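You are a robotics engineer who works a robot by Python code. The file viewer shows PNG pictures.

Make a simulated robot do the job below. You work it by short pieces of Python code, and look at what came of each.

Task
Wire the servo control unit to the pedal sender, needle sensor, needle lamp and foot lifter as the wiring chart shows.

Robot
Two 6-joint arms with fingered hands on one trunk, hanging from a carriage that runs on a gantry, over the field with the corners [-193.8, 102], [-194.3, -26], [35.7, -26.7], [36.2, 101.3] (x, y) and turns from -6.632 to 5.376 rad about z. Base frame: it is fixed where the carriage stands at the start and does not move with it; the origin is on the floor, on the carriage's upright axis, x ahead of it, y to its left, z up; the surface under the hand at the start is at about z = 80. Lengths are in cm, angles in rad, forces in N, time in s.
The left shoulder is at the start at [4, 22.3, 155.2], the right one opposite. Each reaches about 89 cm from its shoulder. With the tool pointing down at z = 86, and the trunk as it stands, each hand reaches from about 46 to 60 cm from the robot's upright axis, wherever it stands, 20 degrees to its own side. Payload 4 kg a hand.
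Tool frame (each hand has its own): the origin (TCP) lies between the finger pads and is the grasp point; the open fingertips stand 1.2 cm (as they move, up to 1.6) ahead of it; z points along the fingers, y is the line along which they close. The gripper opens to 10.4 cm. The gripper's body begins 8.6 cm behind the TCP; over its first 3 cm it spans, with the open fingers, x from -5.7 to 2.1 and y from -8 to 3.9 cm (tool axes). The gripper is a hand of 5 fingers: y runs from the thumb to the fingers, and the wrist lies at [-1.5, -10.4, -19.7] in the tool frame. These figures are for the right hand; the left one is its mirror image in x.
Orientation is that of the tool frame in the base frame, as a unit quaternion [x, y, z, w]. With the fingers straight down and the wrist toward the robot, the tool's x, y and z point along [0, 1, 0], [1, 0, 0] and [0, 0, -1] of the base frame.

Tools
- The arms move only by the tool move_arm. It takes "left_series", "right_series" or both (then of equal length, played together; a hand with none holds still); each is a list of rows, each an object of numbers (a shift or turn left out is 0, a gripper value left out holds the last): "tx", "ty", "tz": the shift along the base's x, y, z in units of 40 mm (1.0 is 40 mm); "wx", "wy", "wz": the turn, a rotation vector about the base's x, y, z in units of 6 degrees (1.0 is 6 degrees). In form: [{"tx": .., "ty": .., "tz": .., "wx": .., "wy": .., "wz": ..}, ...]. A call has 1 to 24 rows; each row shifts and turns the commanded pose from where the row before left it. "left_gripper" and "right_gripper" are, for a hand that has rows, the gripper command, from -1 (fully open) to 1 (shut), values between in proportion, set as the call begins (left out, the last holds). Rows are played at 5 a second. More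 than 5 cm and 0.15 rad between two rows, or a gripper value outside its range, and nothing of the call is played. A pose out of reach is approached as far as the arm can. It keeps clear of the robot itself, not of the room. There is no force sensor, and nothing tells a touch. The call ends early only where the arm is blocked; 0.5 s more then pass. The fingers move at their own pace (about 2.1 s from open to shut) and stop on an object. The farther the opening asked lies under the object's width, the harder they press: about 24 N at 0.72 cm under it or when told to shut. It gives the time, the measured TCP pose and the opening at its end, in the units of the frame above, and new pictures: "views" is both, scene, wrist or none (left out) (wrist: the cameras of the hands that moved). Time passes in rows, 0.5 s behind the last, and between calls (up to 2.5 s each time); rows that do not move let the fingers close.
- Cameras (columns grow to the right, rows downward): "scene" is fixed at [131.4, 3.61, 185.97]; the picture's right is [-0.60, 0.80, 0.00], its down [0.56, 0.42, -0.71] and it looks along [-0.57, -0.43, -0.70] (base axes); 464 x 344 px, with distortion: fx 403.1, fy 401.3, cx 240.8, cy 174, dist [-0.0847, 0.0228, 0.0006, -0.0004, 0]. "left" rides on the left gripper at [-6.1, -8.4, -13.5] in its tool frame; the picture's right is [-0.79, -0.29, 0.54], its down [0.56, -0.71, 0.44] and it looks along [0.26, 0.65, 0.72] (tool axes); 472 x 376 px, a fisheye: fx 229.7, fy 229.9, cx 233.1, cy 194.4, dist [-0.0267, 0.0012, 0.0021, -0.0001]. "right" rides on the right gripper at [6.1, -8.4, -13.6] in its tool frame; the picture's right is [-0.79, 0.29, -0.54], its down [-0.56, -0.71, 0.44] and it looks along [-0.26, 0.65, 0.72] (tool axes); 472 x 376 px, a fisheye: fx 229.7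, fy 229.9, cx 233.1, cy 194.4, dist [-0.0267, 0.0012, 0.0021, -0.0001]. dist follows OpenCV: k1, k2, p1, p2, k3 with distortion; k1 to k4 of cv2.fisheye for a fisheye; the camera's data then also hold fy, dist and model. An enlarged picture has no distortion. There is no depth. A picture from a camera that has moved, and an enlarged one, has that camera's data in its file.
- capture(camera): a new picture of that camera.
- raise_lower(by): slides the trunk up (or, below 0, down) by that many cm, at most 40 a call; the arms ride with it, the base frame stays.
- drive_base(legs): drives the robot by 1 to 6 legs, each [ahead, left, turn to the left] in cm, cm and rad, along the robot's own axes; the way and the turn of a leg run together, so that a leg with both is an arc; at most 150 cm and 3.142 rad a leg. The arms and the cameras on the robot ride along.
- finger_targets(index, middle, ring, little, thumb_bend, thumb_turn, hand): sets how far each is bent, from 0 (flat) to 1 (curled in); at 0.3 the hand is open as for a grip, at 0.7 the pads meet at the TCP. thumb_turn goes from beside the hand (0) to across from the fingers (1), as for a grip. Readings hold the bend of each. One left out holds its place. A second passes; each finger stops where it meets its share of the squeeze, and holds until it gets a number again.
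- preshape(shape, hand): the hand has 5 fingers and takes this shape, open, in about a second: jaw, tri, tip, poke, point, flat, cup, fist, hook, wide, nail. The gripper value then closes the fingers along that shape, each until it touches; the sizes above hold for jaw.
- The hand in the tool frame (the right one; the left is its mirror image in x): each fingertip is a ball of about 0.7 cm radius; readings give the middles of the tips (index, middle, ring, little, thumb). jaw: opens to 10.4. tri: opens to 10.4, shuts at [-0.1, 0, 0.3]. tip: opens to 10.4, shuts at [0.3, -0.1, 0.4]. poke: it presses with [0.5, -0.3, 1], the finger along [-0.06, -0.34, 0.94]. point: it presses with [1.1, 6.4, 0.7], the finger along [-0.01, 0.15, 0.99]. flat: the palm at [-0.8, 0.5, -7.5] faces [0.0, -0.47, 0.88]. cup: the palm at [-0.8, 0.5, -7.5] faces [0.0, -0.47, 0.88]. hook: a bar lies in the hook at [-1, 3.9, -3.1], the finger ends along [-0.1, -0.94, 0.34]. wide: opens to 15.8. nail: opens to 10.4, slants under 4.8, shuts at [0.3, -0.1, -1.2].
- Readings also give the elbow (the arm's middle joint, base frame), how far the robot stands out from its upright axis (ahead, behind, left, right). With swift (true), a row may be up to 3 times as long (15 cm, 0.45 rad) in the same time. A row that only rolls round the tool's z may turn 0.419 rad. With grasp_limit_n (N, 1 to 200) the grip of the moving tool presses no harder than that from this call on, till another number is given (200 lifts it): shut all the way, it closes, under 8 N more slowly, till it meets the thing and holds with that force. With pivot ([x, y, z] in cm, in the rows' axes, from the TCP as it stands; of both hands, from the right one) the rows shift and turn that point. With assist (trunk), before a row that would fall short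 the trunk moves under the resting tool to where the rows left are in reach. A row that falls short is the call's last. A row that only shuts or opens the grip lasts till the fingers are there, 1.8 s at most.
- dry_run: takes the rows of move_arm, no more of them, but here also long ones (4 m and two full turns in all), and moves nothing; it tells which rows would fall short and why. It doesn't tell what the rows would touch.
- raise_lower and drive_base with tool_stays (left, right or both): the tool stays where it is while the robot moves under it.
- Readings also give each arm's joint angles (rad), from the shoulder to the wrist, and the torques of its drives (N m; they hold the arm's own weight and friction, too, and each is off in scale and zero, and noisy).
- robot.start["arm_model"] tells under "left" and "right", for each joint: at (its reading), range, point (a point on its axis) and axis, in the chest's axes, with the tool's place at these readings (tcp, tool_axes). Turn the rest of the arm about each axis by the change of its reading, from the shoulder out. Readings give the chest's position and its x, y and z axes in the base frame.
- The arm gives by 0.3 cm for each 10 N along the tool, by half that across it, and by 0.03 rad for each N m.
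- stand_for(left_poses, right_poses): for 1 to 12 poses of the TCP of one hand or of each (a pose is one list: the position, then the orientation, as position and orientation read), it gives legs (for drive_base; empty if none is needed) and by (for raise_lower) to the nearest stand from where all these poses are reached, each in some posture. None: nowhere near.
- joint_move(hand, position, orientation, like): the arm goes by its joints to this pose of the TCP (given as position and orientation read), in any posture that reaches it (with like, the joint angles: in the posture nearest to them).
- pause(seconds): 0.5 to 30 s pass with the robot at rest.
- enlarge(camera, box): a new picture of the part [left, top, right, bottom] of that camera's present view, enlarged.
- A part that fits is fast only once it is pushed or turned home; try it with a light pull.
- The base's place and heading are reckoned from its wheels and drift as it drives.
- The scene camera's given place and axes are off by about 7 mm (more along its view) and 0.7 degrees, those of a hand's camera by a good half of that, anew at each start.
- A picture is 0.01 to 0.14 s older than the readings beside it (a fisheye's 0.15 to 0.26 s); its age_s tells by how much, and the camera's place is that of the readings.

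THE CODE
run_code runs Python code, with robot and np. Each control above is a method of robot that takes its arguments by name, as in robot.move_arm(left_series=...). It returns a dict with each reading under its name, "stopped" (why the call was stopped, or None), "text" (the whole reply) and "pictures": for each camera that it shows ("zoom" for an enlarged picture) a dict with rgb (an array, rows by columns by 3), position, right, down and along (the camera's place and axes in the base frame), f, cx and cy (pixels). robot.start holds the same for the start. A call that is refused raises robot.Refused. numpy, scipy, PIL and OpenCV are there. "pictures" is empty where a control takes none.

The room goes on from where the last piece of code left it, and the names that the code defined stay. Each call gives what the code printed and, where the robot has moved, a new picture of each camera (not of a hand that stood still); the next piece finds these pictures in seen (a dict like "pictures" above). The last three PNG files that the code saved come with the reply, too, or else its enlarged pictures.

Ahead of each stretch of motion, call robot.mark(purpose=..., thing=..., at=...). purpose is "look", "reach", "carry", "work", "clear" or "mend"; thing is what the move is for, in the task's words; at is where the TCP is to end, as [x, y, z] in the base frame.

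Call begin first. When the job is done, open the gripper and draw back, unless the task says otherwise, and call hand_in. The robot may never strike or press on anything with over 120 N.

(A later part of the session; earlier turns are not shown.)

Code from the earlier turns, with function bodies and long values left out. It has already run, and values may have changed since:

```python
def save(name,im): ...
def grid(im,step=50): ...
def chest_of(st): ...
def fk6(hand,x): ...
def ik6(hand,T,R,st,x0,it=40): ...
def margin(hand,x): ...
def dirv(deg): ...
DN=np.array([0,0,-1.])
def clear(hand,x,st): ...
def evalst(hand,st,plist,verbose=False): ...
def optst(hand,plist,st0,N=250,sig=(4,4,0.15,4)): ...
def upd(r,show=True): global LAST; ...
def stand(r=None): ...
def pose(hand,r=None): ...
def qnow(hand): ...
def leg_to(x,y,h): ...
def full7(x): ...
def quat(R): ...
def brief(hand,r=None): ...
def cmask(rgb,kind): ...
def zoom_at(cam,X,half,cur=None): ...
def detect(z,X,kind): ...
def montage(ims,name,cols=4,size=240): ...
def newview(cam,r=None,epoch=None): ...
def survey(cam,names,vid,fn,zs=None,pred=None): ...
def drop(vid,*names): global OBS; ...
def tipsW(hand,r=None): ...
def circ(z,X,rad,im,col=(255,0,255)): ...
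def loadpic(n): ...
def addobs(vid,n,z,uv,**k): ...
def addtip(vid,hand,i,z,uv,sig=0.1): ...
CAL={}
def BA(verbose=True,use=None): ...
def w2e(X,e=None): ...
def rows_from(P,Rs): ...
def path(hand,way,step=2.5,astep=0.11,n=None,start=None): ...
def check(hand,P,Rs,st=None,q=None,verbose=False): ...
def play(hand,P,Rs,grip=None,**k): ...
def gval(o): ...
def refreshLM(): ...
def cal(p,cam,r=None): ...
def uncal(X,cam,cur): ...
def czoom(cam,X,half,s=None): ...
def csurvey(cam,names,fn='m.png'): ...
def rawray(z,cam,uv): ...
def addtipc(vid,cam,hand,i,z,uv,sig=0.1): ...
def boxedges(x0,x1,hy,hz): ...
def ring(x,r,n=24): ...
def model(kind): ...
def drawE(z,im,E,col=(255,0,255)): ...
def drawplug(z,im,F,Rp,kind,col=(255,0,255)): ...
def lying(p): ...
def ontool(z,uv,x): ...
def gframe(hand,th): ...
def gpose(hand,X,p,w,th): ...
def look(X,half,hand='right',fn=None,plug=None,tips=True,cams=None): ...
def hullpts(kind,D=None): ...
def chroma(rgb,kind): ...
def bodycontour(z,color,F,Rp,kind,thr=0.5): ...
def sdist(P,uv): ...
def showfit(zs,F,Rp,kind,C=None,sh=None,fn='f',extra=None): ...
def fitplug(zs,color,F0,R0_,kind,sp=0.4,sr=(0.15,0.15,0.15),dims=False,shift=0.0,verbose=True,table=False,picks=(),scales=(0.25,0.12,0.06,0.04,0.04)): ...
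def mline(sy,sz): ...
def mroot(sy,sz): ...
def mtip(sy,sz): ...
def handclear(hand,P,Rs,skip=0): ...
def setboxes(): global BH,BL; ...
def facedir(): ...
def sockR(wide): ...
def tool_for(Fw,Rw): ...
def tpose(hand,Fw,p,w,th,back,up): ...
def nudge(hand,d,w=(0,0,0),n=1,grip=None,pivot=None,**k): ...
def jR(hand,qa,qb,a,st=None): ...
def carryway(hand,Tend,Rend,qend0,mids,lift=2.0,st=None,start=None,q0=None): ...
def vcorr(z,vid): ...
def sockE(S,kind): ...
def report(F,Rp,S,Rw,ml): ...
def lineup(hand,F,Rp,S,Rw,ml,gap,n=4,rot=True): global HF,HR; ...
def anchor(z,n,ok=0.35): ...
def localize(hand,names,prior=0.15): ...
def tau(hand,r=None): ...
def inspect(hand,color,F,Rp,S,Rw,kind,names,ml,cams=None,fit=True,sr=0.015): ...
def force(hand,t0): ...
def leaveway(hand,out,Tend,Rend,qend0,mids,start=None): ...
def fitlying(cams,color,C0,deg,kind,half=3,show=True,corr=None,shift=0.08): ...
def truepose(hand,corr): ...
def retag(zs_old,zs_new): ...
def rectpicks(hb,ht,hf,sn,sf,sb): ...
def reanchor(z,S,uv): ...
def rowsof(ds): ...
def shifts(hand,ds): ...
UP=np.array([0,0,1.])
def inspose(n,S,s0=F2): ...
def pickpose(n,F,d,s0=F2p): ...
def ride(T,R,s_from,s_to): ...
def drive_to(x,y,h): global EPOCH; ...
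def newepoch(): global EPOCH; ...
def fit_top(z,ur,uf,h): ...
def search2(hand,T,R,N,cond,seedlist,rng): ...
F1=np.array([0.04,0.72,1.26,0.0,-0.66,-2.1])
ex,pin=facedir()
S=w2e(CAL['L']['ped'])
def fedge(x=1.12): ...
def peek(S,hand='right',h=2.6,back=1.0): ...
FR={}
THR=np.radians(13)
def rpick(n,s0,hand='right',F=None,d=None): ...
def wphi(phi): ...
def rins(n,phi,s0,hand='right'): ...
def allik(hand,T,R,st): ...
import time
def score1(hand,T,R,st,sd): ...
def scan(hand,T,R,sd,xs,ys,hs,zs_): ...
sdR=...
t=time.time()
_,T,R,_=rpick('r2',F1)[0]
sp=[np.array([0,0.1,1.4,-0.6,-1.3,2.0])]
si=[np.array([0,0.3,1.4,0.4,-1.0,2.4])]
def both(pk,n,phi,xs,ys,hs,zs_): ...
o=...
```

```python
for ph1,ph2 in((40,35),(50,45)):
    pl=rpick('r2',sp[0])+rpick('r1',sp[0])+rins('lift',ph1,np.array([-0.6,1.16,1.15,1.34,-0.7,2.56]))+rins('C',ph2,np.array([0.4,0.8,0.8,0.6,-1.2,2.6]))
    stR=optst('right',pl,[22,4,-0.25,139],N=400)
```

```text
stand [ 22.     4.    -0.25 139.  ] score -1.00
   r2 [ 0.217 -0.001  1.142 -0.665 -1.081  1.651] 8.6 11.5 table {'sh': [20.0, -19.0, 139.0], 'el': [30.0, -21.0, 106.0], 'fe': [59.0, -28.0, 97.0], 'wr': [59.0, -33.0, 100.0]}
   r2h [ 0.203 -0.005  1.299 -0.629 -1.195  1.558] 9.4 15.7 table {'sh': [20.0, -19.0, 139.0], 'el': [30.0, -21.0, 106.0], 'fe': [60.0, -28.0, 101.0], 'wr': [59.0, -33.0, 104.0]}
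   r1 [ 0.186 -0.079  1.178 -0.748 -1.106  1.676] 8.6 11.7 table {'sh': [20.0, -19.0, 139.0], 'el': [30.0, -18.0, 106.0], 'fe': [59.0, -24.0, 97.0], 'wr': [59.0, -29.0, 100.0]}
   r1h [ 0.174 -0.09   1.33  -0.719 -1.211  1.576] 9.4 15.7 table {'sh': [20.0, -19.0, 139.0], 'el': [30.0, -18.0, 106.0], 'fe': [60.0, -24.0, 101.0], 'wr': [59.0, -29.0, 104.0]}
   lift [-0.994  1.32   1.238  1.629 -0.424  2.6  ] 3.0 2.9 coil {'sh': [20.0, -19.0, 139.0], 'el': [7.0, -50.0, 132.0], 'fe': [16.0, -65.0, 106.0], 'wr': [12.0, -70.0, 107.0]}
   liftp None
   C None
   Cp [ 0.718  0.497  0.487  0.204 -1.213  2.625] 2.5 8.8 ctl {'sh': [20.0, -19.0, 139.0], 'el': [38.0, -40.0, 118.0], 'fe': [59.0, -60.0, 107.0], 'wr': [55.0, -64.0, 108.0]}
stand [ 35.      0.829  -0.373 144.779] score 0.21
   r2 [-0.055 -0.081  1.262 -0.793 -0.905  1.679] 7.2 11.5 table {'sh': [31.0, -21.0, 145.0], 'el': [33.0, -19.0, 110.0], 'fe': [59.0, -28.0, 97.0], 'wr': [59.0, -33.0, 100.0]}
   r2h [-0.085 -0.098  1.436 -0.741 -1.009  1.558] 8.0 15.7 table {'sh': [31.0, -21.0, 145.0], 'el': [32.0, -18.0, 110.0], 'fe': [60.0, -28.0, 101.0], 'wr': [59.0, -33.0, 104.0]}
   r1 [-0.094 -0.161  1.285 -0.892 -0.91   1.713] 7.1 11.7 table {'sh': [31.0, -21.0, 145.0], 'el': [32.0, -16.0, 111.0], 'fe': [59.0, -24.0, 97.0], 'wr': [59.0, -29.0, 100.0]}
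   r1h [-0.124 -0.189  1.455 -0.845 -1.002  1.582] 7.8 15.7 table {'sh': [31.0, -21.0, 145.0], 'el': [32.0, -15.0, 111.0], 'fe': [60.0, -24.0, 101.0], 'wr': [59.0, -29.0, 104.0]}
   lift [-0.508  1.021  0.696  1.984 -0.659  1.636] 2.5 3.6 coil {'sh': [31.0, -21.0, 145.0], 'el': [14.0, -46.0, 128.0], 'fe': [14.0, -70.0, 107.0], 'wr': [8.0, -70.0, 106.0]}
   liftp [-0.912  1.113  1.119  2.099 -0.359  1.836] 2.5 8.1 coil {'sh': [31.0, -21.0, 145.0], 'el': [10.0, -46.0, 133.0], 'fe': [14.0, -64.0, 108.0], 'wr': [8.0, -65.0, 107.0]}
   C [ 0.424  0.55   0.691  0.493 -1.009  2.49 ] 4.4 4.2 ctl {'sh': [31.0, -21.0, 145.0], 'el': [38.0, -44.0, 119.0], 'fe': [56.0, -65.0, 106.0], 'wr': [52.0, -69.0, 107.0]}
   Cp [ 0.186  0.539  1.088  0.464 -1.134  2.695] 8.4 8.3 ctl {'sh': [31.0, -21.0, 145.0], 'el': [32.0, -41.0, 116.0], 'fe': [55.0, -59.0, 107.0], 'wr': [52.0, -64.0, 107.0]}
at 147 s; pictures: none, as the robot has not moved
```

```python
sL=np.array([-0.6,1.16,1.15,1.34,-0.7,2.56]);sC=np.array([0.3,0.8,0.9,0.7,-1.1,2.6])
for ph in(35,45):
    pl=rpick('r2',sp[0])+rins('lift',ph,sL);print(ph);stL=optst('right',pl,[18,3,-0.3,140],N=500,sig=(3,3,0.1,3))
for ph in(35,45):
    pl=rpick('r1',sp[0])+rins('C',ph,sC);print(ph);stC=optst('right',pl,[33,2,-0.3,137],N=500,sig=(3,3,0.1,3))
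```

```text
35
stand [ 27.698   2.874  -0.387 146.597] score 0.29
   r2 [ 0.214 -0.083  0.863 -0.876 -0.823  1.812] 6.2 11.4 table {'sh': [23.0, -19.0, 147.0], 'el': [34.0, -21.0, 114.0], 'fe': [58.0, -29.0, 97.0], 'wr': [59.0, -33.0, 100.0]}
   r2h [ 0.164 -0.1    1.081 -0.794 -0.94   1.656] 7.4 15.5 table {'sh': [23.0, -19.0, 147.0], 'el': [32.0, -19.0, 113.0], 'fe': [59.0, -28.0, 101.0], 'wr': [59.0, -33.0, 104.0]}
   lift [-0.291  0.917  0.878  1.059 -0.807  2.318] 4.1 2.9 coil {'sh': [23.0, -19.0, 147.0], 'el': [10.0, -43.0, 126.0], 'fe': [19.0, -66.0, 107.0], 'wr': [14.0, -70.0, 107.0]}
   liftp [-0.621  0.98   1.235  0.988 -0.718  2.673] 5.3 7.8 coil {'sh': [23.0, -19.0, 147.0], 'el': [4.0, -42.0, 129.0], 'fe': [17.0, -60.0, 107.0], 'wr': [14.0, -65.0, 108.0]}
45
stand [ 19.621   5.183  -0.361 143.955] score 0.31
   r2 [ 0.484 -0.066  0.543 -0.89  -0.807  1.887] 4.8 11.4 table {'sh': [15.0, -17.0, 144.0], 'el': [34.0, -22.0, 115.0], 'fe': [58.0, -29.0, 96.0], 'wr': [59.0, -33.0, 100.0]}
   r2h [ 0.41  -0.082  0.819 -0.783 -0.949  1.7  ] 6.9 15.5 table {'sh': [15.0, -17.0, 144.0], 'el': [32.0, -20.0, 114.0], 'fe': [59.0, -28.0, 101.0], 'wr': [59.0, -33.0, 104.0]}
   lift [-0.205  0.951  0.87   1.227 -0.802  2.251] 3.8 3.1 coil {'sh': [15.0, -17.0, 144.0], 'el': [5.0, -43.0, 124.0], 'fe': [16.0, -66.0, 107.0], 'wr': [10.0, -70.0, 107.0]}
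   liftp [-0.562  1.033  1.249  1.165 -0.66   2.625] 4.7 7.9 coil {'sh': [15.0, -17.0, 144.0], 'el': [-1.0, -42.0, 127.0], 'fe': [14.0, -60.0, 107.0], 'wr': [10.0, -65.0, 107.0]}
35
stand [ 35.      8.28   -0.363 127.354] score 0.35
   r1 [-0.039 -0.029  1.851 -0.567 -1.39   1.278] 9.6 11.7 table {'sh': [31.0, -14.0, 127.0], 'el': [33.0, -14.0, 93.0], 'fe': [61.0, -25.0, 97.0], 'wr': [59.0, -29.0, 100.0]}
   r1h [-0.002 -0.034  1.949 -0.562 -1.504  1.204] 9.3 14.2 table {'sh': [31.0, -14.0, 127.0], 'el': [34.0, -14.0, 93.0], 'fe': [62.0, -25.0, 101.0], 'wr': [59.0, -29.0, 104.0]}
   C [ 0.665  0.702  0.792  0.377 -1.485  2.444] 4.3 4.8 ctl {'sh': [31.0, -14.0, 127.0], 'el': [40.0, -41.0, 109.0], 'fe': [60.0, -65.0, 106.0], 'wr': [55.0, -69.0, 107.0]}
   Cp [ 0.411  0.74   1.207  0.498 -1.636  2.647] 6.4 8.8 ctl {'sh': [31.0, -14.0, 127.0], 'el': [35.0, -40.0, 105.0], 'fe': [59.0, -59.0, 107.0], 'wr': [55.0, -64.0, 108.0]}
45
stand [ 35.      8.961  -0.396 129.187] score 0.35
   r1 [-0.019 -0.046  1.768 -0.577 -1.32   1.281] 9.6 11.7 table {'sh': [30.0, -13.0, 129.0], 'el': [33.0, -13.0, 95.0], 'fe': [61.0, -25.0, 97.0], 'wr': [59.0, -29.0, 100.0]}
   r1h [ 0.011 -0.052  1.872 -0.569 -1.432  1.207] 9.5 15.7 table {'sh': [30.0, -13.0, 129.0], 'el': [34.0, -13.0, 95.0], 'fe': [62.0, -25.0, 101.0], 'wr': [59.0, -29.0, 104.0]}
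   C [ 0.635  0.707  0.771  0.533 -1.325  2.41 ] 4.1 4.2 ctl {'sh': [30.0, -13.0, 129.0], 'el': [38.0, -41.0, 110.0], 'fe': [56.0, -65.0, 107.0], 'wr': [52.0, -69.0, 107.0]}
   Cp [ 0.358  0.751  1.202  0.627 -1.441  2.644] 6.8 8.3 ctl {'sh': [30.0, -13.0, 129.0], 'el': [32.0, -39.0, 107.0], 'fe': [55.0, -59.0, 107.0], 'wr': [52.0, -64.0, 107.0]}
at 147 s; pictures: none, as the robot has not moved
```

```python
for z_ in(130.6,136,142):
  for ph in(42,):
    pl=rpick('r2',sp[0])+rins('lift',ph,sL);print(z_,ph);stL=optst('right',pl,[18,5,-0.35,z_],N=400,sig=(3,3,0.1,0))
pl=rpick('r1',sp[0])+rins('C',40,sC);stC=optst('right',pl,[33,6,-0.3,130.6],N=400,sig=(3,3,0.1,0))
```

```text
130.6 42
stand [ 12.763  11.881  -0.444 130.6  ] score 0.29
   r2 [ 0.813 -0.092  0.433 -0.751 -0.931  1.636] 3.9 11.6 table {'sh': [7.0, -10.0, 131.0], 'el': [33.0, -19.0, 109.0], 'fe': [59.0, -28.0, 97.0], 'wr': [59.0, -33.0, 100.0]}
   r2h [ 0.766 -0.103  0.665 -0.686 -1.074  1.499] 6.1 15.7 table {'sh': [7.0, -10.0, 131.0], 'el': [32.0, -18.0, 108.0], 'fe': [60.0, -28.0, 101.0], 'wr': [59.0, -33.0, 104.0]}
   lift [ 0.305  0.96   0.855  0.875 -1.245  2.273] 3.6 2.9 coil {'sh': [7.0, -10.0, 131.0], 'el': [3.0, -39.0, 113.0], 'fe': [17.0, -66.0, 107.0], 'wr': [11.0, -70.0, 107.0]}
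   liftp [-0.139  1.132  1.297  1.084 -1.149  2.616] 4.5 7.8 coil {'sh': [7.0, -10.0, 131.0], 'el': [-6.0, -39.0, 116.0], 'fe': [15.0, -60.0, 107.0], 'wr': [11.0, -65.0, 108.0]}
136 42
stand [ 15.245  10.089  -0.4   136.   ] score 0.30
   r2 [ 0.666 -0.06   0.522 -0.768 -0.892  1.697] 4.8 11.5 table {'sh': [10.0, -12.0, 136.0], 'el': [33.0, -19.0, 111.0], 'fe': [59.0, -28.0, 97.0], 'wr': [59.0, -33.0, 100.0]}
   r2h [ 0.614 -0.07   0.761 -0.693 -1.036  1.551] 6.9 15.7 table {'sh': [10.0, -12.0, 136.0], 'el': [32.0, -18.0, 110.0], 'fe': [60.0, -28.0, 101.0], 'wr': [59.0, -33.0, 104.0]}
   lift [ 0.08   0.988  0.858  1.021 -1.075  2.29 ] 3.7 3.0 coil {'sh': [10.0, -12.0, 136.0], 'el': [3.0, -40.0, 117.0], 'fe': [16.0, -66.0, 107.0], 'wr': [11.0, -70.0, 107.0]}
   liftp [-0.366  1.147  1.281  1.155 -0.931  2.648] 4.7 7.8 coil {'sh': [10.0, -12.0, 136.0], 'el': [-4.0, -40.0, 122.0], 'fe': [15.0, -60.0, 107.0], 'wr': [11.0, -65.0, 108.0]}
142 42
stand [ 20.871   7.006  -0.417 142.   ] score 0.30
   r2 [ 0.475 -0.082  0.635 -0.843 -0.836  1.766] 5.5 11.4 table {'sh': [16.0, -15.0, 142.0], 'el': [33.0, -20.0, 113.0], 'fe': [58.0, -28.0, 97.0], 'wr': [59.0, -33.0, 100.0]}
   r2h [ 0.418 -0.098  0.876 -0.757 -0.97   1.604] 7.3 15.6 table {'sh': [16.0, -15.0, 142.0], 'el': [32.0, -19.0, 112.0], 'fe': [59.0, -28.0, 101.0], 'wr': [59.0, -33.0, 104.0]}
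   lift [-0.031  0.935  0.802  1.082 -0.926  2.209] 3.6 3.0 coil {'sh': [16.0, -15.0, 142.0], 'el': [6.0, -41.0, 121.0], 'fe': [17.0, -67.0, 107.0], 'wr': [11.0, -70.0, 107.0]}
   liftp [-0.434  1.039  1.225  1.11  -0.809  2.576] 5.3 7.8 coil {'sh': [16.0, -15.0, 142.0], 'el': [-1.0, -40.0, 125.0], 'fe': [15.0, -60.0, 107.0], 'wr': [11.0, -65.0, 108.0]}
stand [ 33.242   7.68   -0.352 130.6  ] score 0.33
   r1 [-0.025 -0.048  1.724 -0.603 -1.3    1.347] 9.6 11.7 table {'sh': [29.0, -15.0, 131.0], 'el': [32.0, -14.0, 96.0], 'fe': [61.0, -25.0, 97.0], 'wr': [59.0, -29.0, 100.0]}
   r1h [-0.    -0.055  1.833 -0.594 -1.41   1.27 ] 9.7 15.7 table {'sh': [29.0, -15.0, 131.0], 'el': [33.0, -14.0, 96.0], 'fe': [61.0, -25.0, 101.0], 'wr': [59.0, -29.0, 104.0]}
   C [ 0.628  0.69   0.749  0.449 -1.353  2.455] 4.1 4.5 ctl {'sh': [29.0, -15.0, 131.0], 'el': [39.0, -41.0, 111.0], 'fe': [58.0, -65.0, 107.0], 'wr': [53.0, -69.0, 107.0]}
   Cp [ 0.363  0.722  1.176  0.542 -1.492  2.672] 6.8 8.6 ctl {'sh': [29.0, -15.0, 131.0], 'el': [33.0, -40.0, 108.0], 'fe': [57.0, -59.0, 107.0], 'wr': [53.0, -64.0, 108.0]}
at 147 s; pictures: none, as the robot has not moved
```

```python
for st in([16,8,-0.45,130.6],[18,7,-0.5,130.6],[15,6,-0.42,130.6]):
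    print(st,evalst('right',np.array(st,float),rpick('r2',sp[0])+rins('lift',42,sL),True))
z=czoom('scene',np.array([102,-68,83.]),8,2);save('a.png',grid(z['rgb']))
```

```text
r2 [ 0.588 -0.151  0.84  -0.742 -1.083  1.511] 7.6 11.7 table {'sh': [10.0, -14.0, 131.0], 'el': [31.0, -18.0, 104.0], 'fe': [60.0, -28.0, 97.0], 'wr': [59.0, -33.0, 100.0]}
   r2h [ 0.583 -0.164  0.984 -0.713 -1.191  1.416] 8.7 15.7 table {'sh': [10.0, -14.0, 131.0], 'el': [31.0, -18.0, 104.0], 'fe': [60.0, -28.0, 101.0], 'wr': [59.0, -33.0, 104.0]}
   lift [-0.171  1.158  1.226  1.15  -1.093  2.536] 4.2 3.0 coil {'sh': [10.0, -14.0, 131.0], 'el': [-3.0, -42.0, 116.0], 'fe': [16.0, -65.0, 106.0], 'wr': [11.0, -70.0, 107.0]}
   liftp None
[16, 8, -0.45, 130.6] -1
   r2 [ 0.541 -0.206  0.907 -0.778 -1.089  1.473] 7.9 11.7 table {'sh': [11.0, -14.0, 131.0], 'el': [32.0, -18.0, 103.0], 'fe': [60.0, -28.0, 97.0], 'wr': [59.0, -33.0, 100.0]}
   r2h [ 0.539 -0.223  1.043 -0.753 -1.192  1.378] 8.9 15.7 table {'sh': [11.0, -14.0, 131.0], 'el': [32.0, -17.0, 103.0], 'fe': [61.0, -29.0, 101.0], 'wr': [59.0, -33.0, 104.0]}
   lift [-0.142  1.13   1.264  1.106 -1.126  2.526] 4.5 2.9 coil {'sh': [11.0, -14.0, 131.0], 'el': [-3.0, -42.0, 116.0], 'fe': [16.0, -65.0, 106.0], 'wr': [11.0, -70.0, 107.0]}
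   liftp None
[18, 7, -0.5, 130.6] -1
   r2 [ 0.57  -0.162  0.868 -0.759 -1.11   1.536] 7.8 11.7 table {'sh': [10.0, -16.0, 131.0], 'el': [31.0, -19.0, 104.0], 'fe': [60.0, -28.0, 97.0], 'wr': [59.0, -33.0, 100.0]}
   r2h [ 0.566 -0.175  1.008 -0.733 -1.216  1.441] 8.8 15.7 table {'sh': [10.0, -16.0, 131.0], 'el': [31.0, -19.0, 104.0], 'fe': [60.0, -28.0, 101.0], 'wr': [59.0, -33.0, 104.0]}
   lift [-0.462  1.317  1.37   1.293 -0.904  2.712] 3.0 2.9 coil {'sh': [10.0, -16.0, 131.0], 'el': [-5.0, -46.0, 122.0], 'fe': [15.0, -64.0, 106.0], 'wr': [11.0, -70.0, 107.0]}
   liftp None
[15, 6, -0.42, 130.6] -1
at 147 s; pictures: a.png
```

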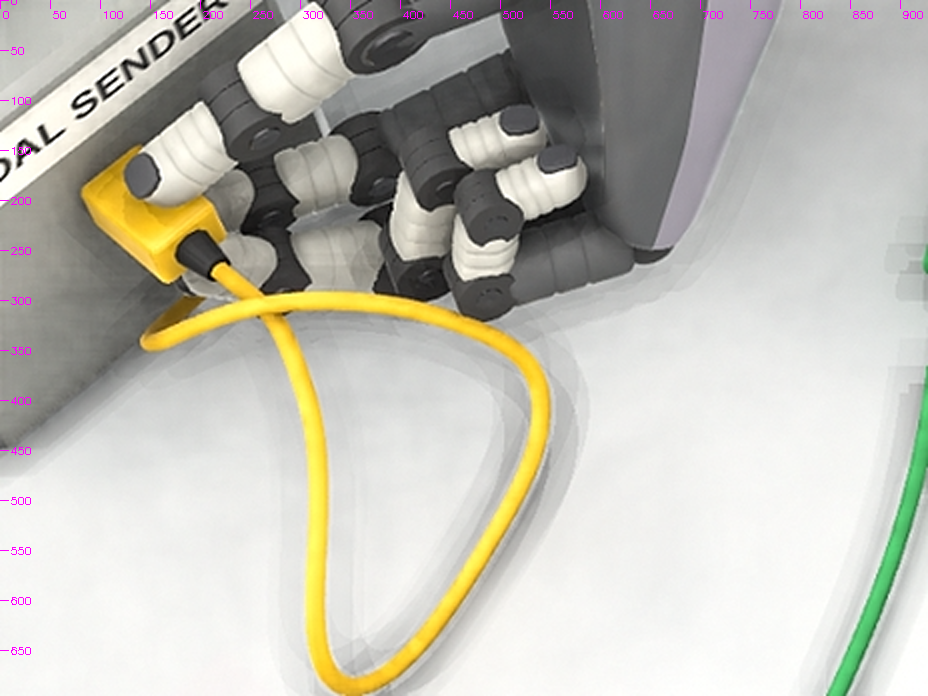

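```python
sL=np.array([0,0.3,1.4,0.5,-1.0,2.3])
for st in([22,-5,0.1,143],[26,-5,0.05,143],[28,-3,-0.05,143]):
    print(st,evalst('right',np.array(st,float),rpick('r2',sp[0])+rpick('r1',sp[0]),True))
for st in([17,-12,-0.8,143],[20,-10,-0.8,143],[15,-8,-0.7,143],[20,-6,-0.7,143]):
    print(st,evalst('right',np.array(st,float),rins('lift',48,sL),True))
for st in([35,-8,-0.55,143],[35,-4,-0.45,143],[33,-10,-0.6,143]):
    print(st,evalst('right',np.array(st,float),rins('C',42,sL)+rpick('r1',sp[0]),True))
```

```text
r2 [-0.089  0.111  1.351 -0.603 -1.209  1.982] 9.4 11.4 table {'sh': [28.0, -27.0, 143.0], 'el': [29.0, -31.0, 109.0], 'fe': [57.0, -29.0, 96.0], 'wr': [59.0, -33.0, 100.0]}
   r2h [-0.116  0.122  1.514 -0.568 -1.323  1.905] 10.0 15.4 table {'sh': [28.0, -27.0, 143.0], 'el': [28.0, -31.0, 109.0], 'fe': [58.0, -29.0, 100.0], 'wr': [59.0, -33.0, 104.0]}
   r1 [-0.079  0.022  1.351 -0.693 -1.23   1.995] 9.4 11.7 table {'sh': [28.0, -27.0, 143.0], 'el': [29.0, -28.0, 108.0], 'fe': [57.0, -25.0, 96.0], 'wr': [59.0, -29.0, 100.0]}
   r1h [-0.103  0.022  1.511 -0.668 -1.336  1.906] 9.9 15.7 table {'sh': [28.0, -27.0, 143.0], 'el': [28.0, -28.0, 108.0], 'fe': [58.0, -25.0, 100.0], 'wr': [59.0, -29.0, 104.0]}
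[22, -5, 0.1, 143] 0.4231211594534757
   r2 [-0.162  0.071  1.427 -0.645 -1.188  1.954] 9.2 11.4 table {'sh': [31.0, -27.0, 143.0], 'el': [29.0, -30.0, 109.0], 'fe': [57.0, -29.0, 96.0], 'wr': [59.0, -33.0, 100.0]}
   r2h [-0.187  0.077  1.587 -0.612 -1.297  1.872] 9.7 15.4 table {'sh': [31.0, -27.0, 143.0], 'el': [28.0, -30.0, 109.0], 'fe': [58.0, -29.0, 100.0], 'wr': [59.0, -33.0, 104.0]}
   r1 [-0.156 -0.023  1.425 -0.741 -1.201  1.965] 9.1 11.7 table {'sh': [31.0, -27.0, 143.0], 'el': [29.0, -26.0, 109.0], 'fe': [57.0, -25.0, 96.0], 'wr': [59.0, -29.0, 100.0]}
   r1h [-0.179 -0.029  1.582 -0.718 -1.302  1.871] 9.7 15.7 table {'sh': [31.0, -27.0, 143.0], 'el': [28.0, -26.0, 109.0], 'fe': [58.0, -25.0, 100.0], 'wr': [59.0, -29.0, 104.0]}
[26, -5, 0.05, 143] 0.37215057451123074
   r2 [-0.136  0.042  1.405 -0.672 -1.13   1.875] 8.9 11.4 table {'sh': [31.0, -25.0, 143.0], 'el': [29.0, -27.0, 109.0], 'fe': [58.0, -29.0, 96.0], 'wr': [59.0, -33.0, 100.0]}
   r2h [-0.16   0.044  1.566 -0.637 -1.239  1.787] 9.5 15.4 table {'sh': [31.0, -25.0, 143.0], 'el': [28.0, -27.0, 109.0], 'fe': [58.0, -28.0, 101.0], 'wr': [59.0, -33.0, 104.0]}
   r1 [-0.141 -0.051  1.41  -0.769 -1.142  1.891] 8.8 11.7 table {'sh': [31.0, -25.0, 143.0], 'el': [29.0, -24.0, 109.0], 'fe': [58.0, -25.0, 96.0], 'wr': [59.0, -29.0, 100.0]}
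   r1h [-0.163 -0.061  1.567 -0.743 -1.24   1.791] 9.3 15.7 table {'sh': [31.0, -25.0, 143.0], 'el': [28.0, -23.0, 109.0], 'fe': [58.0, -25.0, 101.0], 'wr': [59.0, -29.0, 104.0]}
[28, -3, -0.05, 143] 0.3404551912532592
   lift [-0.049  0.459  1.517  0.468 -1.219  2.467] 9.9 3.4 coil {'sh': [4.0, -30.0, 143.0], 'el': [-6.0, -42.0, 112.0], 'fe': [14.0, -65.0, 106.0], 'wr': [9.0, -70.0, 106.0]}
   liftp [-0.186  0.427  1.7    0.407 -1.249  2.549] 9.6 8.0 coil {'sh': [4.0, -30.0, 143.0], 'el': [-8.0, -38.0, 112.0], 'fe': [13.0, -60.0, 107.0], 'wr': [9.0, -65.0, 107.0]}
[17, -12, -0.8, 143] 0.3382533266073997
   lift [-0.055  0.539  1.467  0.561 -1.174  2.435] 9.5 3.4 coil {'sh': [7.0, -28.0, 143.0], 'el': [-5.0, -42.0, 113.0], 'fe': [14.0, -66.0, 106.0], 'wr': [9.0, -70.0, 106.0]}
   liftp [-0.206  0.527  1.664  0.508 -1.191  2.543] 9.4 8.0 coil {'sh': [7.0, -28.0, 143.0], 'el': [-8.0, -38.0, 113.0], 'fe': [13.0, -60.0, 107.0], 'wr': [9.0, -65.0, 107.0]}
[20, -10, -0.8, 143] 0.338262784481931
   lift [-0.042  0.565  1.425  0.569 -1.151  2.515] 9.3 3.4 coil {'sh': [4.0, -28.0, 143.0], 'el': [-7.0, -43.0, 114.0], 'fe': [13.0, -65.0, 106.0], 'wr': [9.0, -70.0, 106.0]}
   liftp [-0.19   0.548  1.627  0.51  -1.177  2.631] 9.4 8.0 coil {'sh': [4.0, -28.0, 143.0], 'el': [-10.0, -40.0, 114.0], 'fe': [13.0, -60.0, 107.0], 'wr': [9.0, -65.0, 107.0]}
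[15, -8, -0.7, 143] 0.33828485734293035
   lift [-0.096  0.679  1.377  0.71  -1.072  2.465] 8.3 3.4 coil {'sh': [9.0, -26.0, 143.0], 'el': [-5.0, -42.0, 116.0], 'fe': [14.0, -65.0, 106.0], 'wr': [9.0, -70.0, 106.0]}
   liftp [-0.27   0.69   1.595  0.655 -1.068  2.62 ] 8.7 8.0 coil {'sh': [9.0, -26.0, 143.0], 'el': [-9.0, -40.0, 117.0], 'fe': [13.0, -60.0, 107.0], 'wr': [9.0, -65.0, 107.0]}
[20, -6, -0.7, 143] 0.33839871603972727
   C [ 0.346  0.289  1.085  0.177 -1.278  2.619] 9.6 4.4 ctl {'sh': [27.0, -29.0, 143.0], 'el': [34.0, -45.0, 113.0], 'fe': [57.0, -65.0, 106.0], 'wr': [53.0, -69.0, 107.0]}
   Cp [ 0.22   0.231  1.307  0.118 -1.37   2.686] 11.0 8.5 ctl {'sh': [27.0, -29.0, 143.0], 'el': [31.0, -41.0, 111.0], 'fe': [56.0, -59.0, 107.0], 'wr': [53.0, -64.0, 108.0]}
   r1 None
   r1h None
[35, -8, -0.55, 143] -1
   C [ 0.33   0.443  1.012  0.326 -1.221  2.627] 8.1 4.4 ctl {'sh': [29.0, -26.0, 143.0], 'el': [34.0, -45.0, 115.0], 'fe': [57.0, -65.0, 106.0], 'wr': [53.0, -69.0, 107.0]}
   Cp [ 0.182  0.405  1.273  0.284 -1.32   2.737] 10.6 8.5 ctl {'sh': [29.0, -26.0, 143.0], 'el': [31.0, -42.0, 112.0], 'fe': [56.0, -59.0, 107.0], 'wr': [53.0, -64.0, 108.0]}
   r1 [-0.125 -0.324  1.319 -1.049 -0.895  1.666] 6.9 11.7 table {'sh': [29.0, -26.0, 143.0], 'el': [33.0, -15.0, 110.0], 'fe': [59.0, -24.0, 97.0], 'wr': [59.0, -29.0, 100.0]}
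   r1h [-0.153 -0.374  1.477 -1.015 -0.963  1.524] 7.4 15.7 table {'sh': [29.0, -26.0, 143.0], 'el': [33.0, -14.0, 111.0], 'fe': [60.0, -24.0, 101.0], 'wr': [59.0, -29.0, 104.0]}
[35, -4, -0.45, 143] 0.02782463337365304
   C [ 0.408  0.18   1.032  0.071 -1.276  2.611] 9.5 4.4 ctl {'sh': [24.0, -31.0, 143.0], 'el': [34.0, -45.0, 113.0], 'fe': [57.0, -65.0, 106.0], 'wr': [53.0, -69.0, 107.0]}
   Cp [ 0.283  0.113  1.25   0.006 -1.369  2.66 ] 11.0 8.5 ctl {'sh': [24.0, -31.0, 143.0], 'el': [32.0, -41.0, 111.0], 'fe': [56.0, -59.0, 107.0], 'wr': [53.0, -64.0, 108.0]}
   r1 None
   r1h None
[33, -10, -0.6, 143] -1
at 147 s; pictures: none, as the robot has not moved
```

```python
T,R=pose('right')
robot.mark(purpose='clear',thing='yellow plug in the pedal sender',at=[float(v) for v in T-4*ex-1.5*pin+15*UP])
upd(robot.move_arm(right_series=rowsof([0.2*pin,0.2*pin,0*pin]),right_gripper=float(gval(2.4))));brief('right')
shifts('right',[-0.6*ex,-1.0*ex-0.1*pin,-1.1*ex-0.3*pin+0.1*UP,-0.8*ex-0.5*pin+0.6*UP,-0.4*ex-0.6*pin+1.2*UP,-0.4*pin+1.2*UP])
z=czoom('scene',S-2*pin,6,2);save('a.png',z['rgb'])
r=upd(robot.raise_lower(by=143-stand()[3]));brief('right')
```

```text
t 148.4 pos [103.84, -74.07, 85.31] open 2.68 q [-0.04   0.682  1.258 -0.014 -0.663 -2.199] chest [34.56, -24.83, 130.71] stopped None
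 tips [[0.77, 1.95, 0.31], [-1.01, 2.01, 0.45], [-2.69, -0.49, -6.17], [-4.26, -0.74, -6.59], [-0.01, -2.18, 0.32]] bend [0.6, 0.61, 0.99, 0.99, 0.58, 1.0] tau [8.73, 8.75, 0.97, 4.81, -1.12, 0.51, -0.13]
t 152.2 pos [99.81, -72.21, 100.65] open 2.53 q [-0.25   0.778  1.545 -0.03  -0.798 -2.021] chest [34.47, -24.91, 142.85] stopped None
 tips [[0.71, 1.88, 0.43], [-1.02, 1.95, 0.44], [-2.63, -0.69, -5.49], [-4.21, -0.9, -6.21], [-0.05, -1.94, 0.3]] bend [0.61, 0.6, 0.95, 0.96, 0.59, 1.0] tau [6.54, 8.45, 0.82, 4.34, -1.15, 0.2, -0.03]
at 152 s; pictures: scene, right, left, a.png
```

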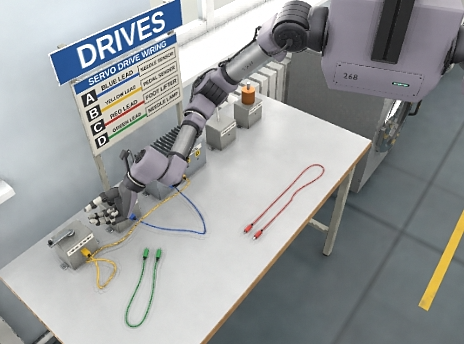

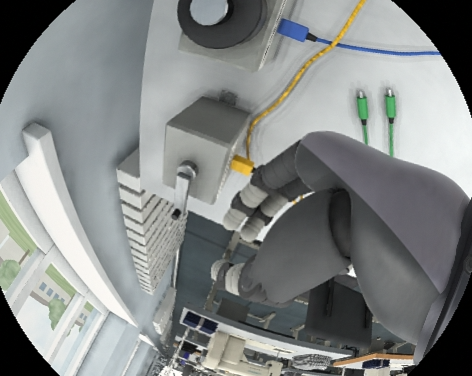

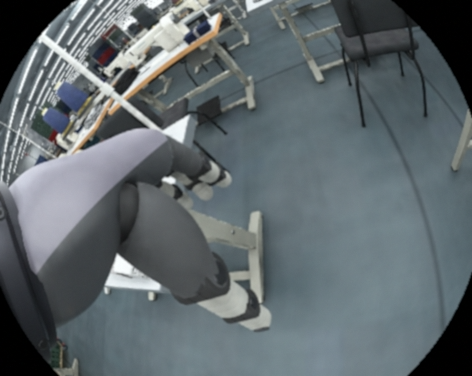

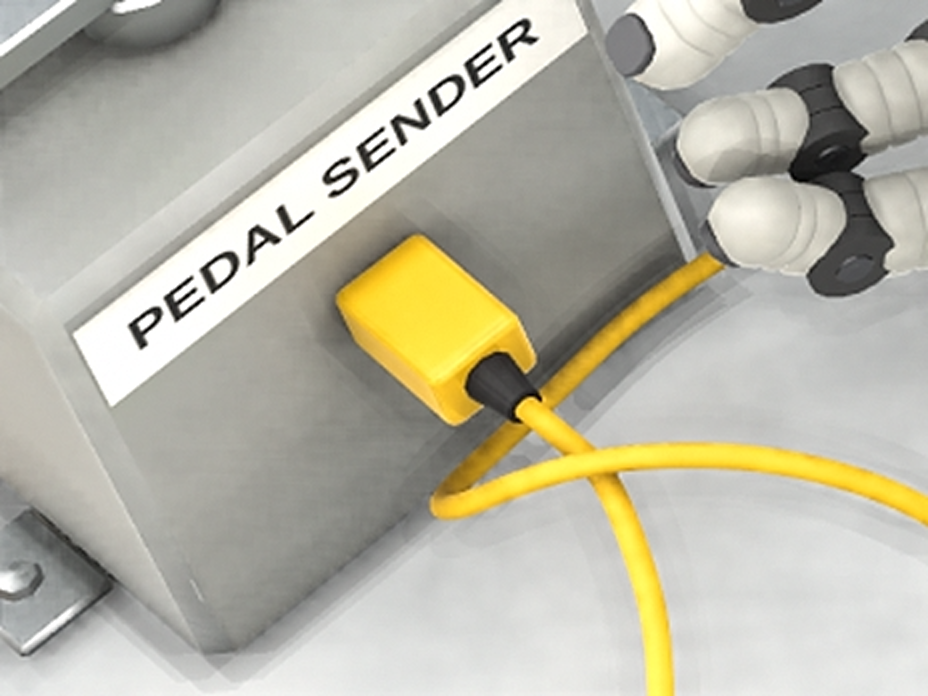

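```python
st0=np.array(stand());stP=np.array([22,-4,0.0,st0[3]])
Tg,Rg=tpose('right',FR['r2'][0],dirv(FR['r2'][1]),DN,THR,1.7,0.3)
Te,Re=ride(Tg+9*UP,Rg,stP,st0);print(Te)
T,R=pose('right');qa=qnow('right');qb,_=ik6('right',Te,Re,st0,sp[0]);print(qa,qb)
c_,Rc_=chest_of(st0)
def jpose(hand,qa,qb,a,st=None):
    c,Rc=chest_of(stand() if st is None else st);t,r,_,_=fk6(hand,qa+a*(qb-qa));return c+Rc@t,Rc@r
way=[jpose('right',qa,qb,a) for a in np.linspace(0,1,9)[1:-1]]+[(Te,Re)]
for w in way:print(w[0])
P,Rs=path('right',way,astep=0.125);q=check('right',P,Rs);print(handclear('right',P,Rs))
```

```text
[ 88.383 -46.895  90.508]
[-0.25   0.778  1.545 -0.03  -0.798 -2.021] [-0.037  0.059  1.614 -0.601 -1.405  1.72 ]
[ 97.056 -71.648  98.239]
[ 94.284 -69.9    95.7  ]
[ 91.711 -67.03   93.296]
[ 89.684 -63.222  91.293]
[ 88.417 -58.848  89.921]
[ 87.931 -54.383  89.326]
[ 88.037 -50.285  89.546]
[ 88.383 -46.895  90.508]
rows 39 margin 0.46 sv 7.9 clear 12.2 shade max dq 0.12 end q [-0.037  0.06   1.614 -0.601 -1.406  1.72 ]
[(6.0, 'ns', 0), (6.0, 'ns', 0), (6.1, 'ns', 0), (6.4, 'ns', 0), (6.4, 'ns', 7), (6.4, 'ns', 7), (6.4, 'ns', 7), (6.5, 'ns', 7), (6.8, 'ns', 7), (7.2, 'ns', 7), (7.8, 'ns', 7), (8.4, 'ns', 7), (9.1, 'ns', 7), (9.6, 'ns', 9), (10.0, 'ns', 9), (10.5, 'ns', 9), (11.1, 'ns', 9), (10.9, 'table', 7), (10.7, 'table', 7), (10.6, 'table', 7), (10.5, 'table', 7), (10.4, 'table', 7), (10.3, 'table', 7), (10.3, 'table', 7), (10.4, 'table', 7), (10.4, 'table', 7), (10.5, 'table', 7), (10.6, 'table', 7), (10.7, 'table', 7), (10.9, 'table', 7), (11.0, 'table', 7), (11.2, 'table', 7), (11.3, 'table', 7), (11.5, 'table', 7), (11.6, 'table', 7), (11.8, 'table', 4), (11.9, 'table', 4), (11.9, 'table', 4), (12.0, 'table', 4), (12.1, 'table', 4)]
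at 152 s; pictures: none, as the robot has not moved
```

```python
robot.mark(purpose='reach',thing='red lead, first plug',at=[float(v) for v in Tg])
r=play('right',P,Rs);brief('right')
if not r['stopped']:
    drive_to(22,-4,0.0);upd(robot.pause(seconds=0.5));brief('right');print(stand())
```

```text
t 160.7 pos [88.39, -46.81, 90.64] open 2.53 q [-0.038  0.059  1.62  -0.597 -1.412  1.721] chest [34.47, -24.89, 142.86] stopped None
 tips [[0.71, 1.88, 0.43], [-1.02, 1.95, 0.44], [-2.63, -0.69, -5.49], [-4.21, -0.9, -6.21], [-0.05, -1.94, 0.3]] bend [0.61, 0.6, 0.95, 0.96, 0.59, 1.0] tau [9.73, 0.61, 0.81, 5.92, -1.58, 0.12, -0.12]
leg [-8.53 22.93 -0.37]
(21.92, -3.46, 0.00889976502150082, 142.72) [22.02, -3.58, 0.009]
t 163.4 pos [64.49, -43.05, 90.62] open 2.53 q [-0.038  0.059  1.62  -0.597 -1.412  1.719] chest [21.9, -3.42, 142.72] stopped None
 tips [[0.71, 1.88, 0.43], [-1.02, 1.95, 0.44], [-2.63, -0.69, -5.49], [-4.21, -0.9, -6.21], [-0.05, -1.94, 0.3]] bend [0.61, 0.6, 0.95, 0.96, 0.59, 1.0] tau [9.36, 0.75, 0.96, 6.09, -1.54, 0.16, -0.08]
(21.9, -3.42, 0.008699780508967879, 142.72)
at 163 s; pictures: scene, right, left
```

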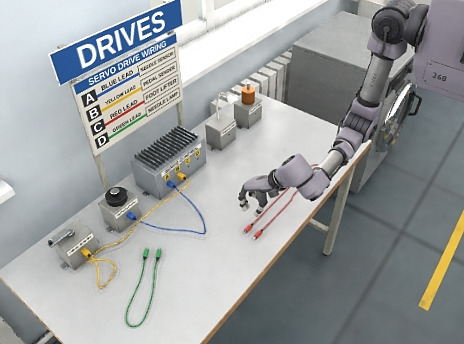

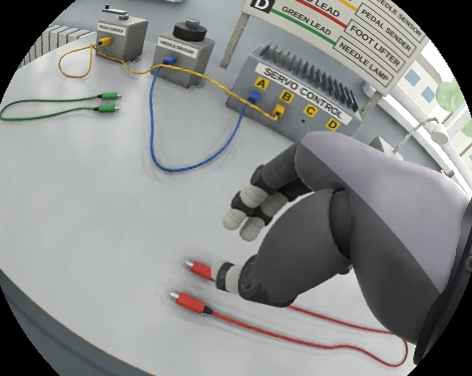

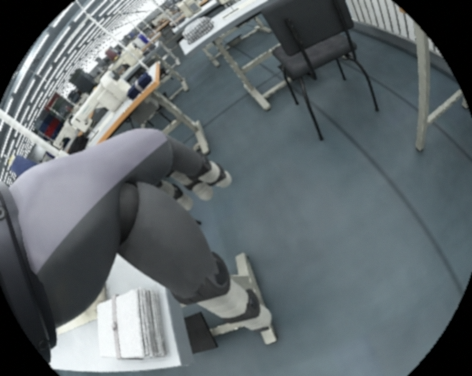

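```python
refreshLM();vid=csurvey('right',['r1','g1','g2','lA','lB','lC','lD','C']);BA(1);setboxes();ex,pin=facedir()
```

```text
cost 42.7 worst [(3, 'tip4', 0.213), (1, 'tip4', 0.185), (0, 'tip0', 0.15), (0, 'g2', 0.12), (0, 'g1', 0.114), (0, 'tip4', 0.101), (1, 'tip0', 0.09), (4, 'g1', 0.07)]
scene [ 0.036 -0.232 -0.585] [-0.095  0.621  0.222] sd [0.328 0.398 0.303] [0.117 0.079 0.183]
right [-0.086  0.793  0.715] [ 0.35   0.084 -0.152] sd [0.051 0.062 0.069] [0.086 0.068 0.126]
left [0. 0. 0.] [-0.  0.  0.] sd [0.35 0.35 0.35] [0.344 0.344 0.344]
drift [ 0.194  0.031 -0.002] sd [0.252 0.215 0.004]
table 80.13 +- 0.07 socket z 85.42
at 163 s; pictures: m.png
```

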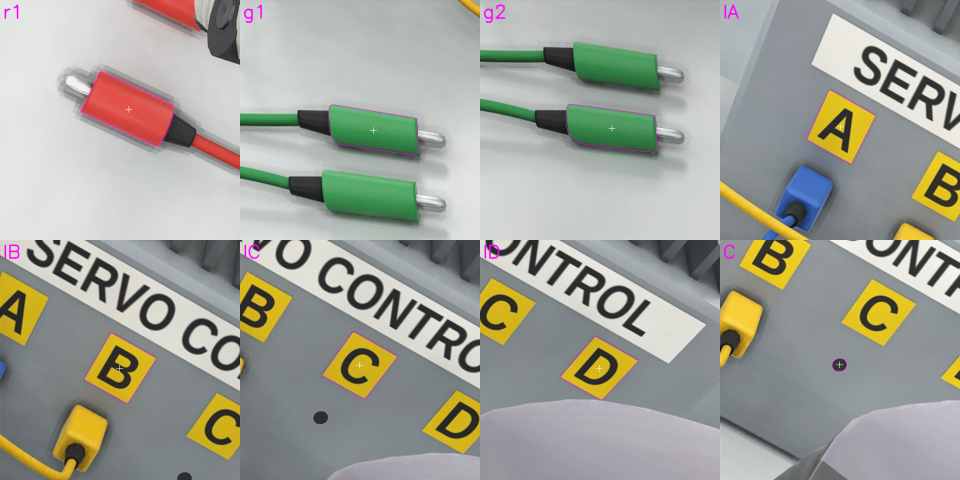

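```python
L={n:w2e(v) for n,v in CAL['L'].items()}
Fr,dr=fitlying(['scene','right'],'red',L['r2'],-0.9,'round',corr=lambda z:vcorr(z,vid),shift=0.03)
Tg,Rg=tpose('right',Fr,dirv(dr),DN,THR,1.7,0.3);print(Tg)
P,Rs=path('right',[(Tg+1.6*UP,Rg)],step=1.8);check('right',P,Rs)
r=play('right',P,Rs);upd(robot.pause(seconds=0.5));brief('right')
o=look(Fr-dirv(dr)*1.2+0.7*UP,3.2,plug=(Fr,lying(dirv(dr)),'round'))
```

```text
fit F [ 65.903 -43.777  80.776] axis [ 1.    -0.022 -0.001] wide [ 0.001 -0.     1.   ] drot [ 0.   0.1 -0.4] sd [0.03 0.03 0.03] [0.6 0.4 0.4] shift [-0.01  0.01  0.01  0.01] inl [0.8, 0.73] 
front [ 65.903 -43.777  80.776] yaw -1.3
[ 64.312 -43.772  81.491]
rows 6 margin 0.46 sv 9.4 clear 13.0 table max dq 0.05 end q [-0.021  0.068  1.351 -0.631 -1.213  1.877]
t 166.2 pos [64.33, -43.86, 83.09] open 2.53 q [-0.017  0.07   1.346 -0.625 -1.208  1.874] chest [21.9, -3.42, 142.72] stopped None
 tips [[0.71, 1.88, 0.43], [-1.02, 1.95, 0.44], [-2.63, -0.69, -5.49], [-4.21, -0.9, -6.21], [-0.05, -1.94, 0.3]] bend [0.61, 0.6, 0.95, 0.96, 0.59, 1.0] tau [9.29, 0.98, 0.86, 5.86, -1.46, 0.0, -0.07]
at 166 s; pictures: scene, right, f1.png, v_scene.png, v_right.png
```

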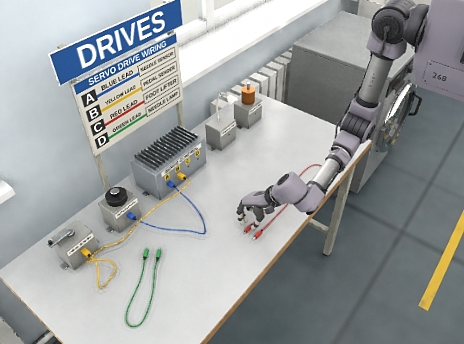

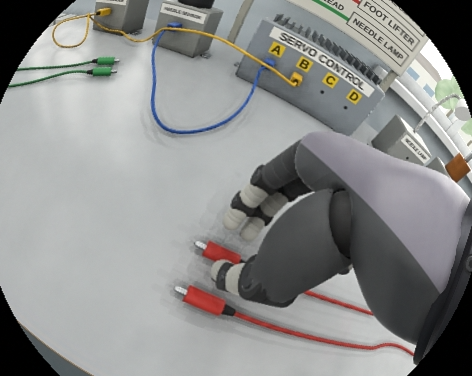

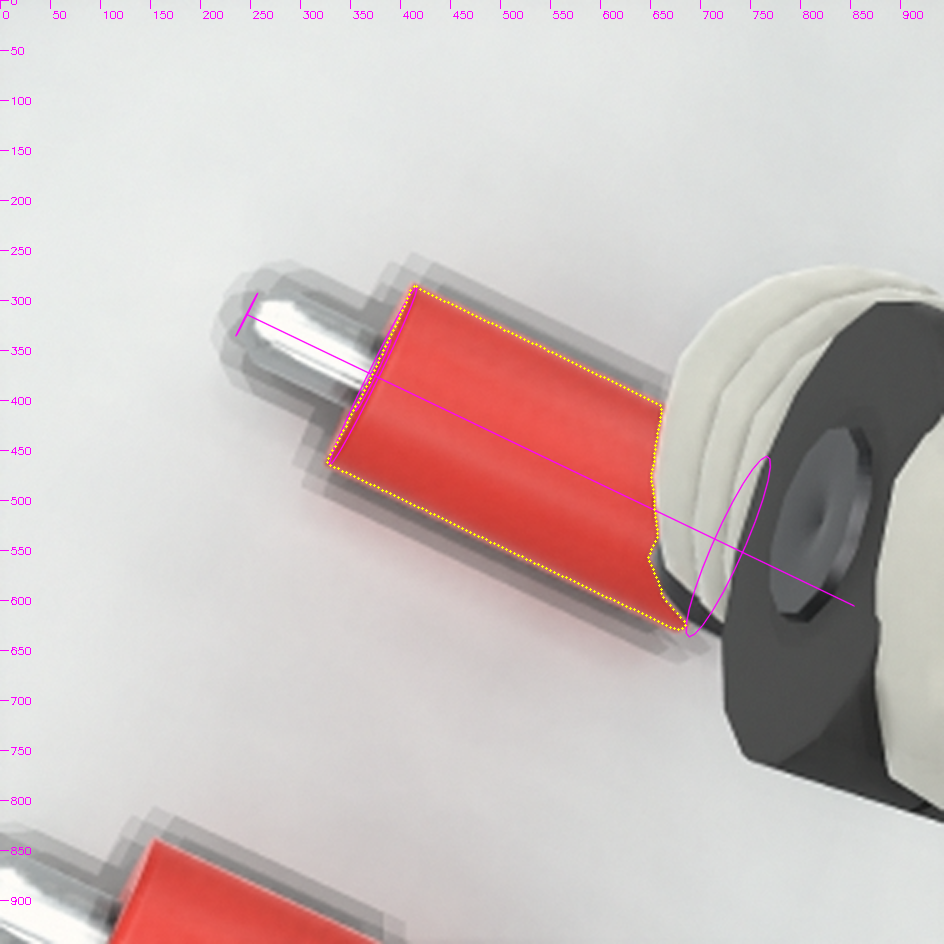

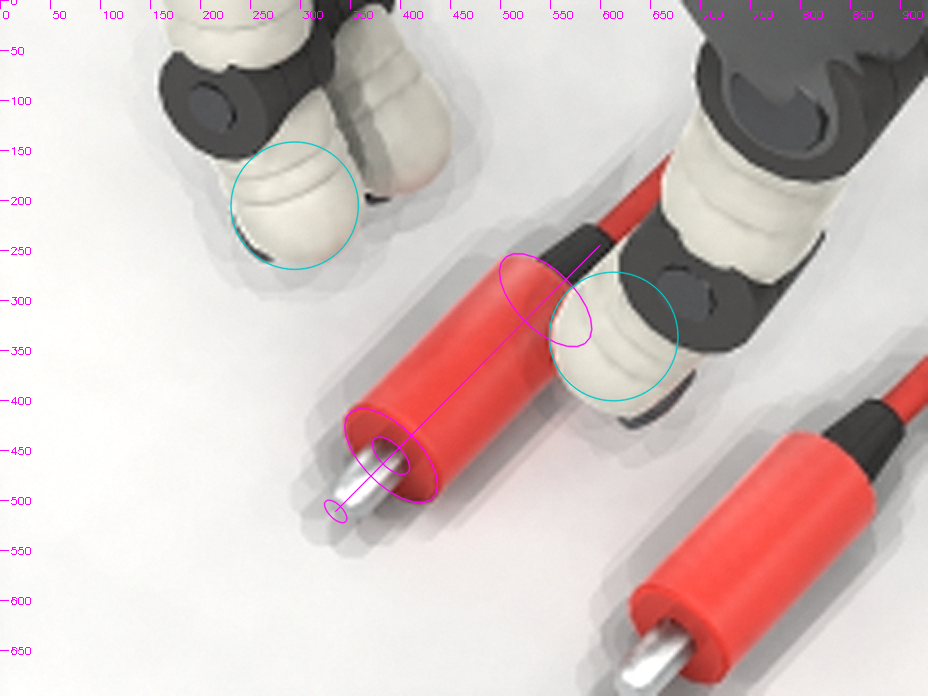

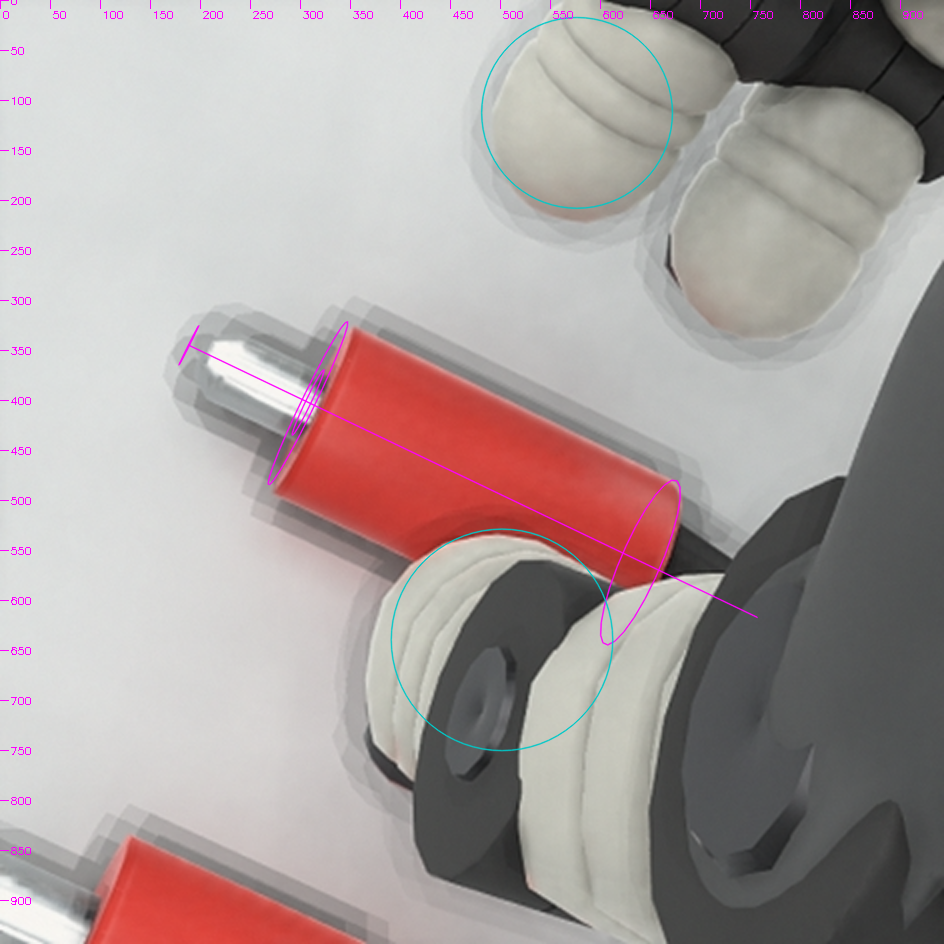

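```python
vid=csurvey('right',['r1','lA','lB','lC','lD','C','D','lamp']);BA(1)
T,R=pose('right');t0=tau('right');d=Tg-T;d[2]-=0.05;print(d)
shifts('right',[d*0.45,d*0.35,d*0.2,d*0]);brief('right');force('right',t0);print(np.array(tipsW('right'))-[0,0,CAL['tz']])
o=look(Fr-dirv(dr)*1.2+0.4*UP,3.2,plug=(Fr,lying(dirv(dr)),'round'))
```

```text
cost 44.6 worst [(3, 'tip4', 0.213), (1, 'tip4', 0.181), (0, 'tip0', 0.145), (0, 'g2', 0.123), (0, 'g1', 0.118), (0, 'tip4', 0.099), (1, 'tip0', 0.093), (4, 'g1', 0.07)]
scene [ 0.053 -0.267 -0.552] [-0.059  0.629  0.237] sd [0.324 0.396 0.298] [0.111 0.077 0.183]
right [-0.092  0.798  0.727] [ 0.349  0.079 -0.169] sd [0.05  0.061 0.068] [0.083 0.06  0.125]
left [ 0.  0. -0.] [-0.  0.  0.] sd [0.35 0.35 0.35] [0.344 0.344 0.344]
drift [ 0.126 -0.059 -0.   ] sd [0.226 0.194 0.003]
table 80.13 +- 0.07 socket z 85.42
[-0.018  0.088 -1.649]
t 167.0 pos [64.35, -43.64, 81.49] open 2.58 q [-0.007  0.066  1.278 -0.644 -1.164  1.911] chest [21.91, -3.43, 142.72] stopped None
 tips [[0.71, 1.88, 0.43], [-1.02, 1.95, 0.44], [-2.63, -0.69, -5.49], [-4.21, -0.9, -6.21], [-0.05, -1.94, 0.3]] bend [0.61, 0.61, 0.95, 0.96, 0.59, 1.0] tau [9.18, 0.52, 0.9, 5.64, -1.34, 0.0, -0.09]
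force by the hand (ex,in,up) N [ 0.2 -0.5 -0.7]
[[ 65.101 -45.534   1.096]
 [ 63.417 -45.569   0.698]
 [ 60.569 -42.896   6.127]
 [ 58.872 -42.654   6.475]
 [ 64.407 -41.699   1.069]]
at 167 s; pictures: scene, right, m.png, v_scene.png, v_right.png
```

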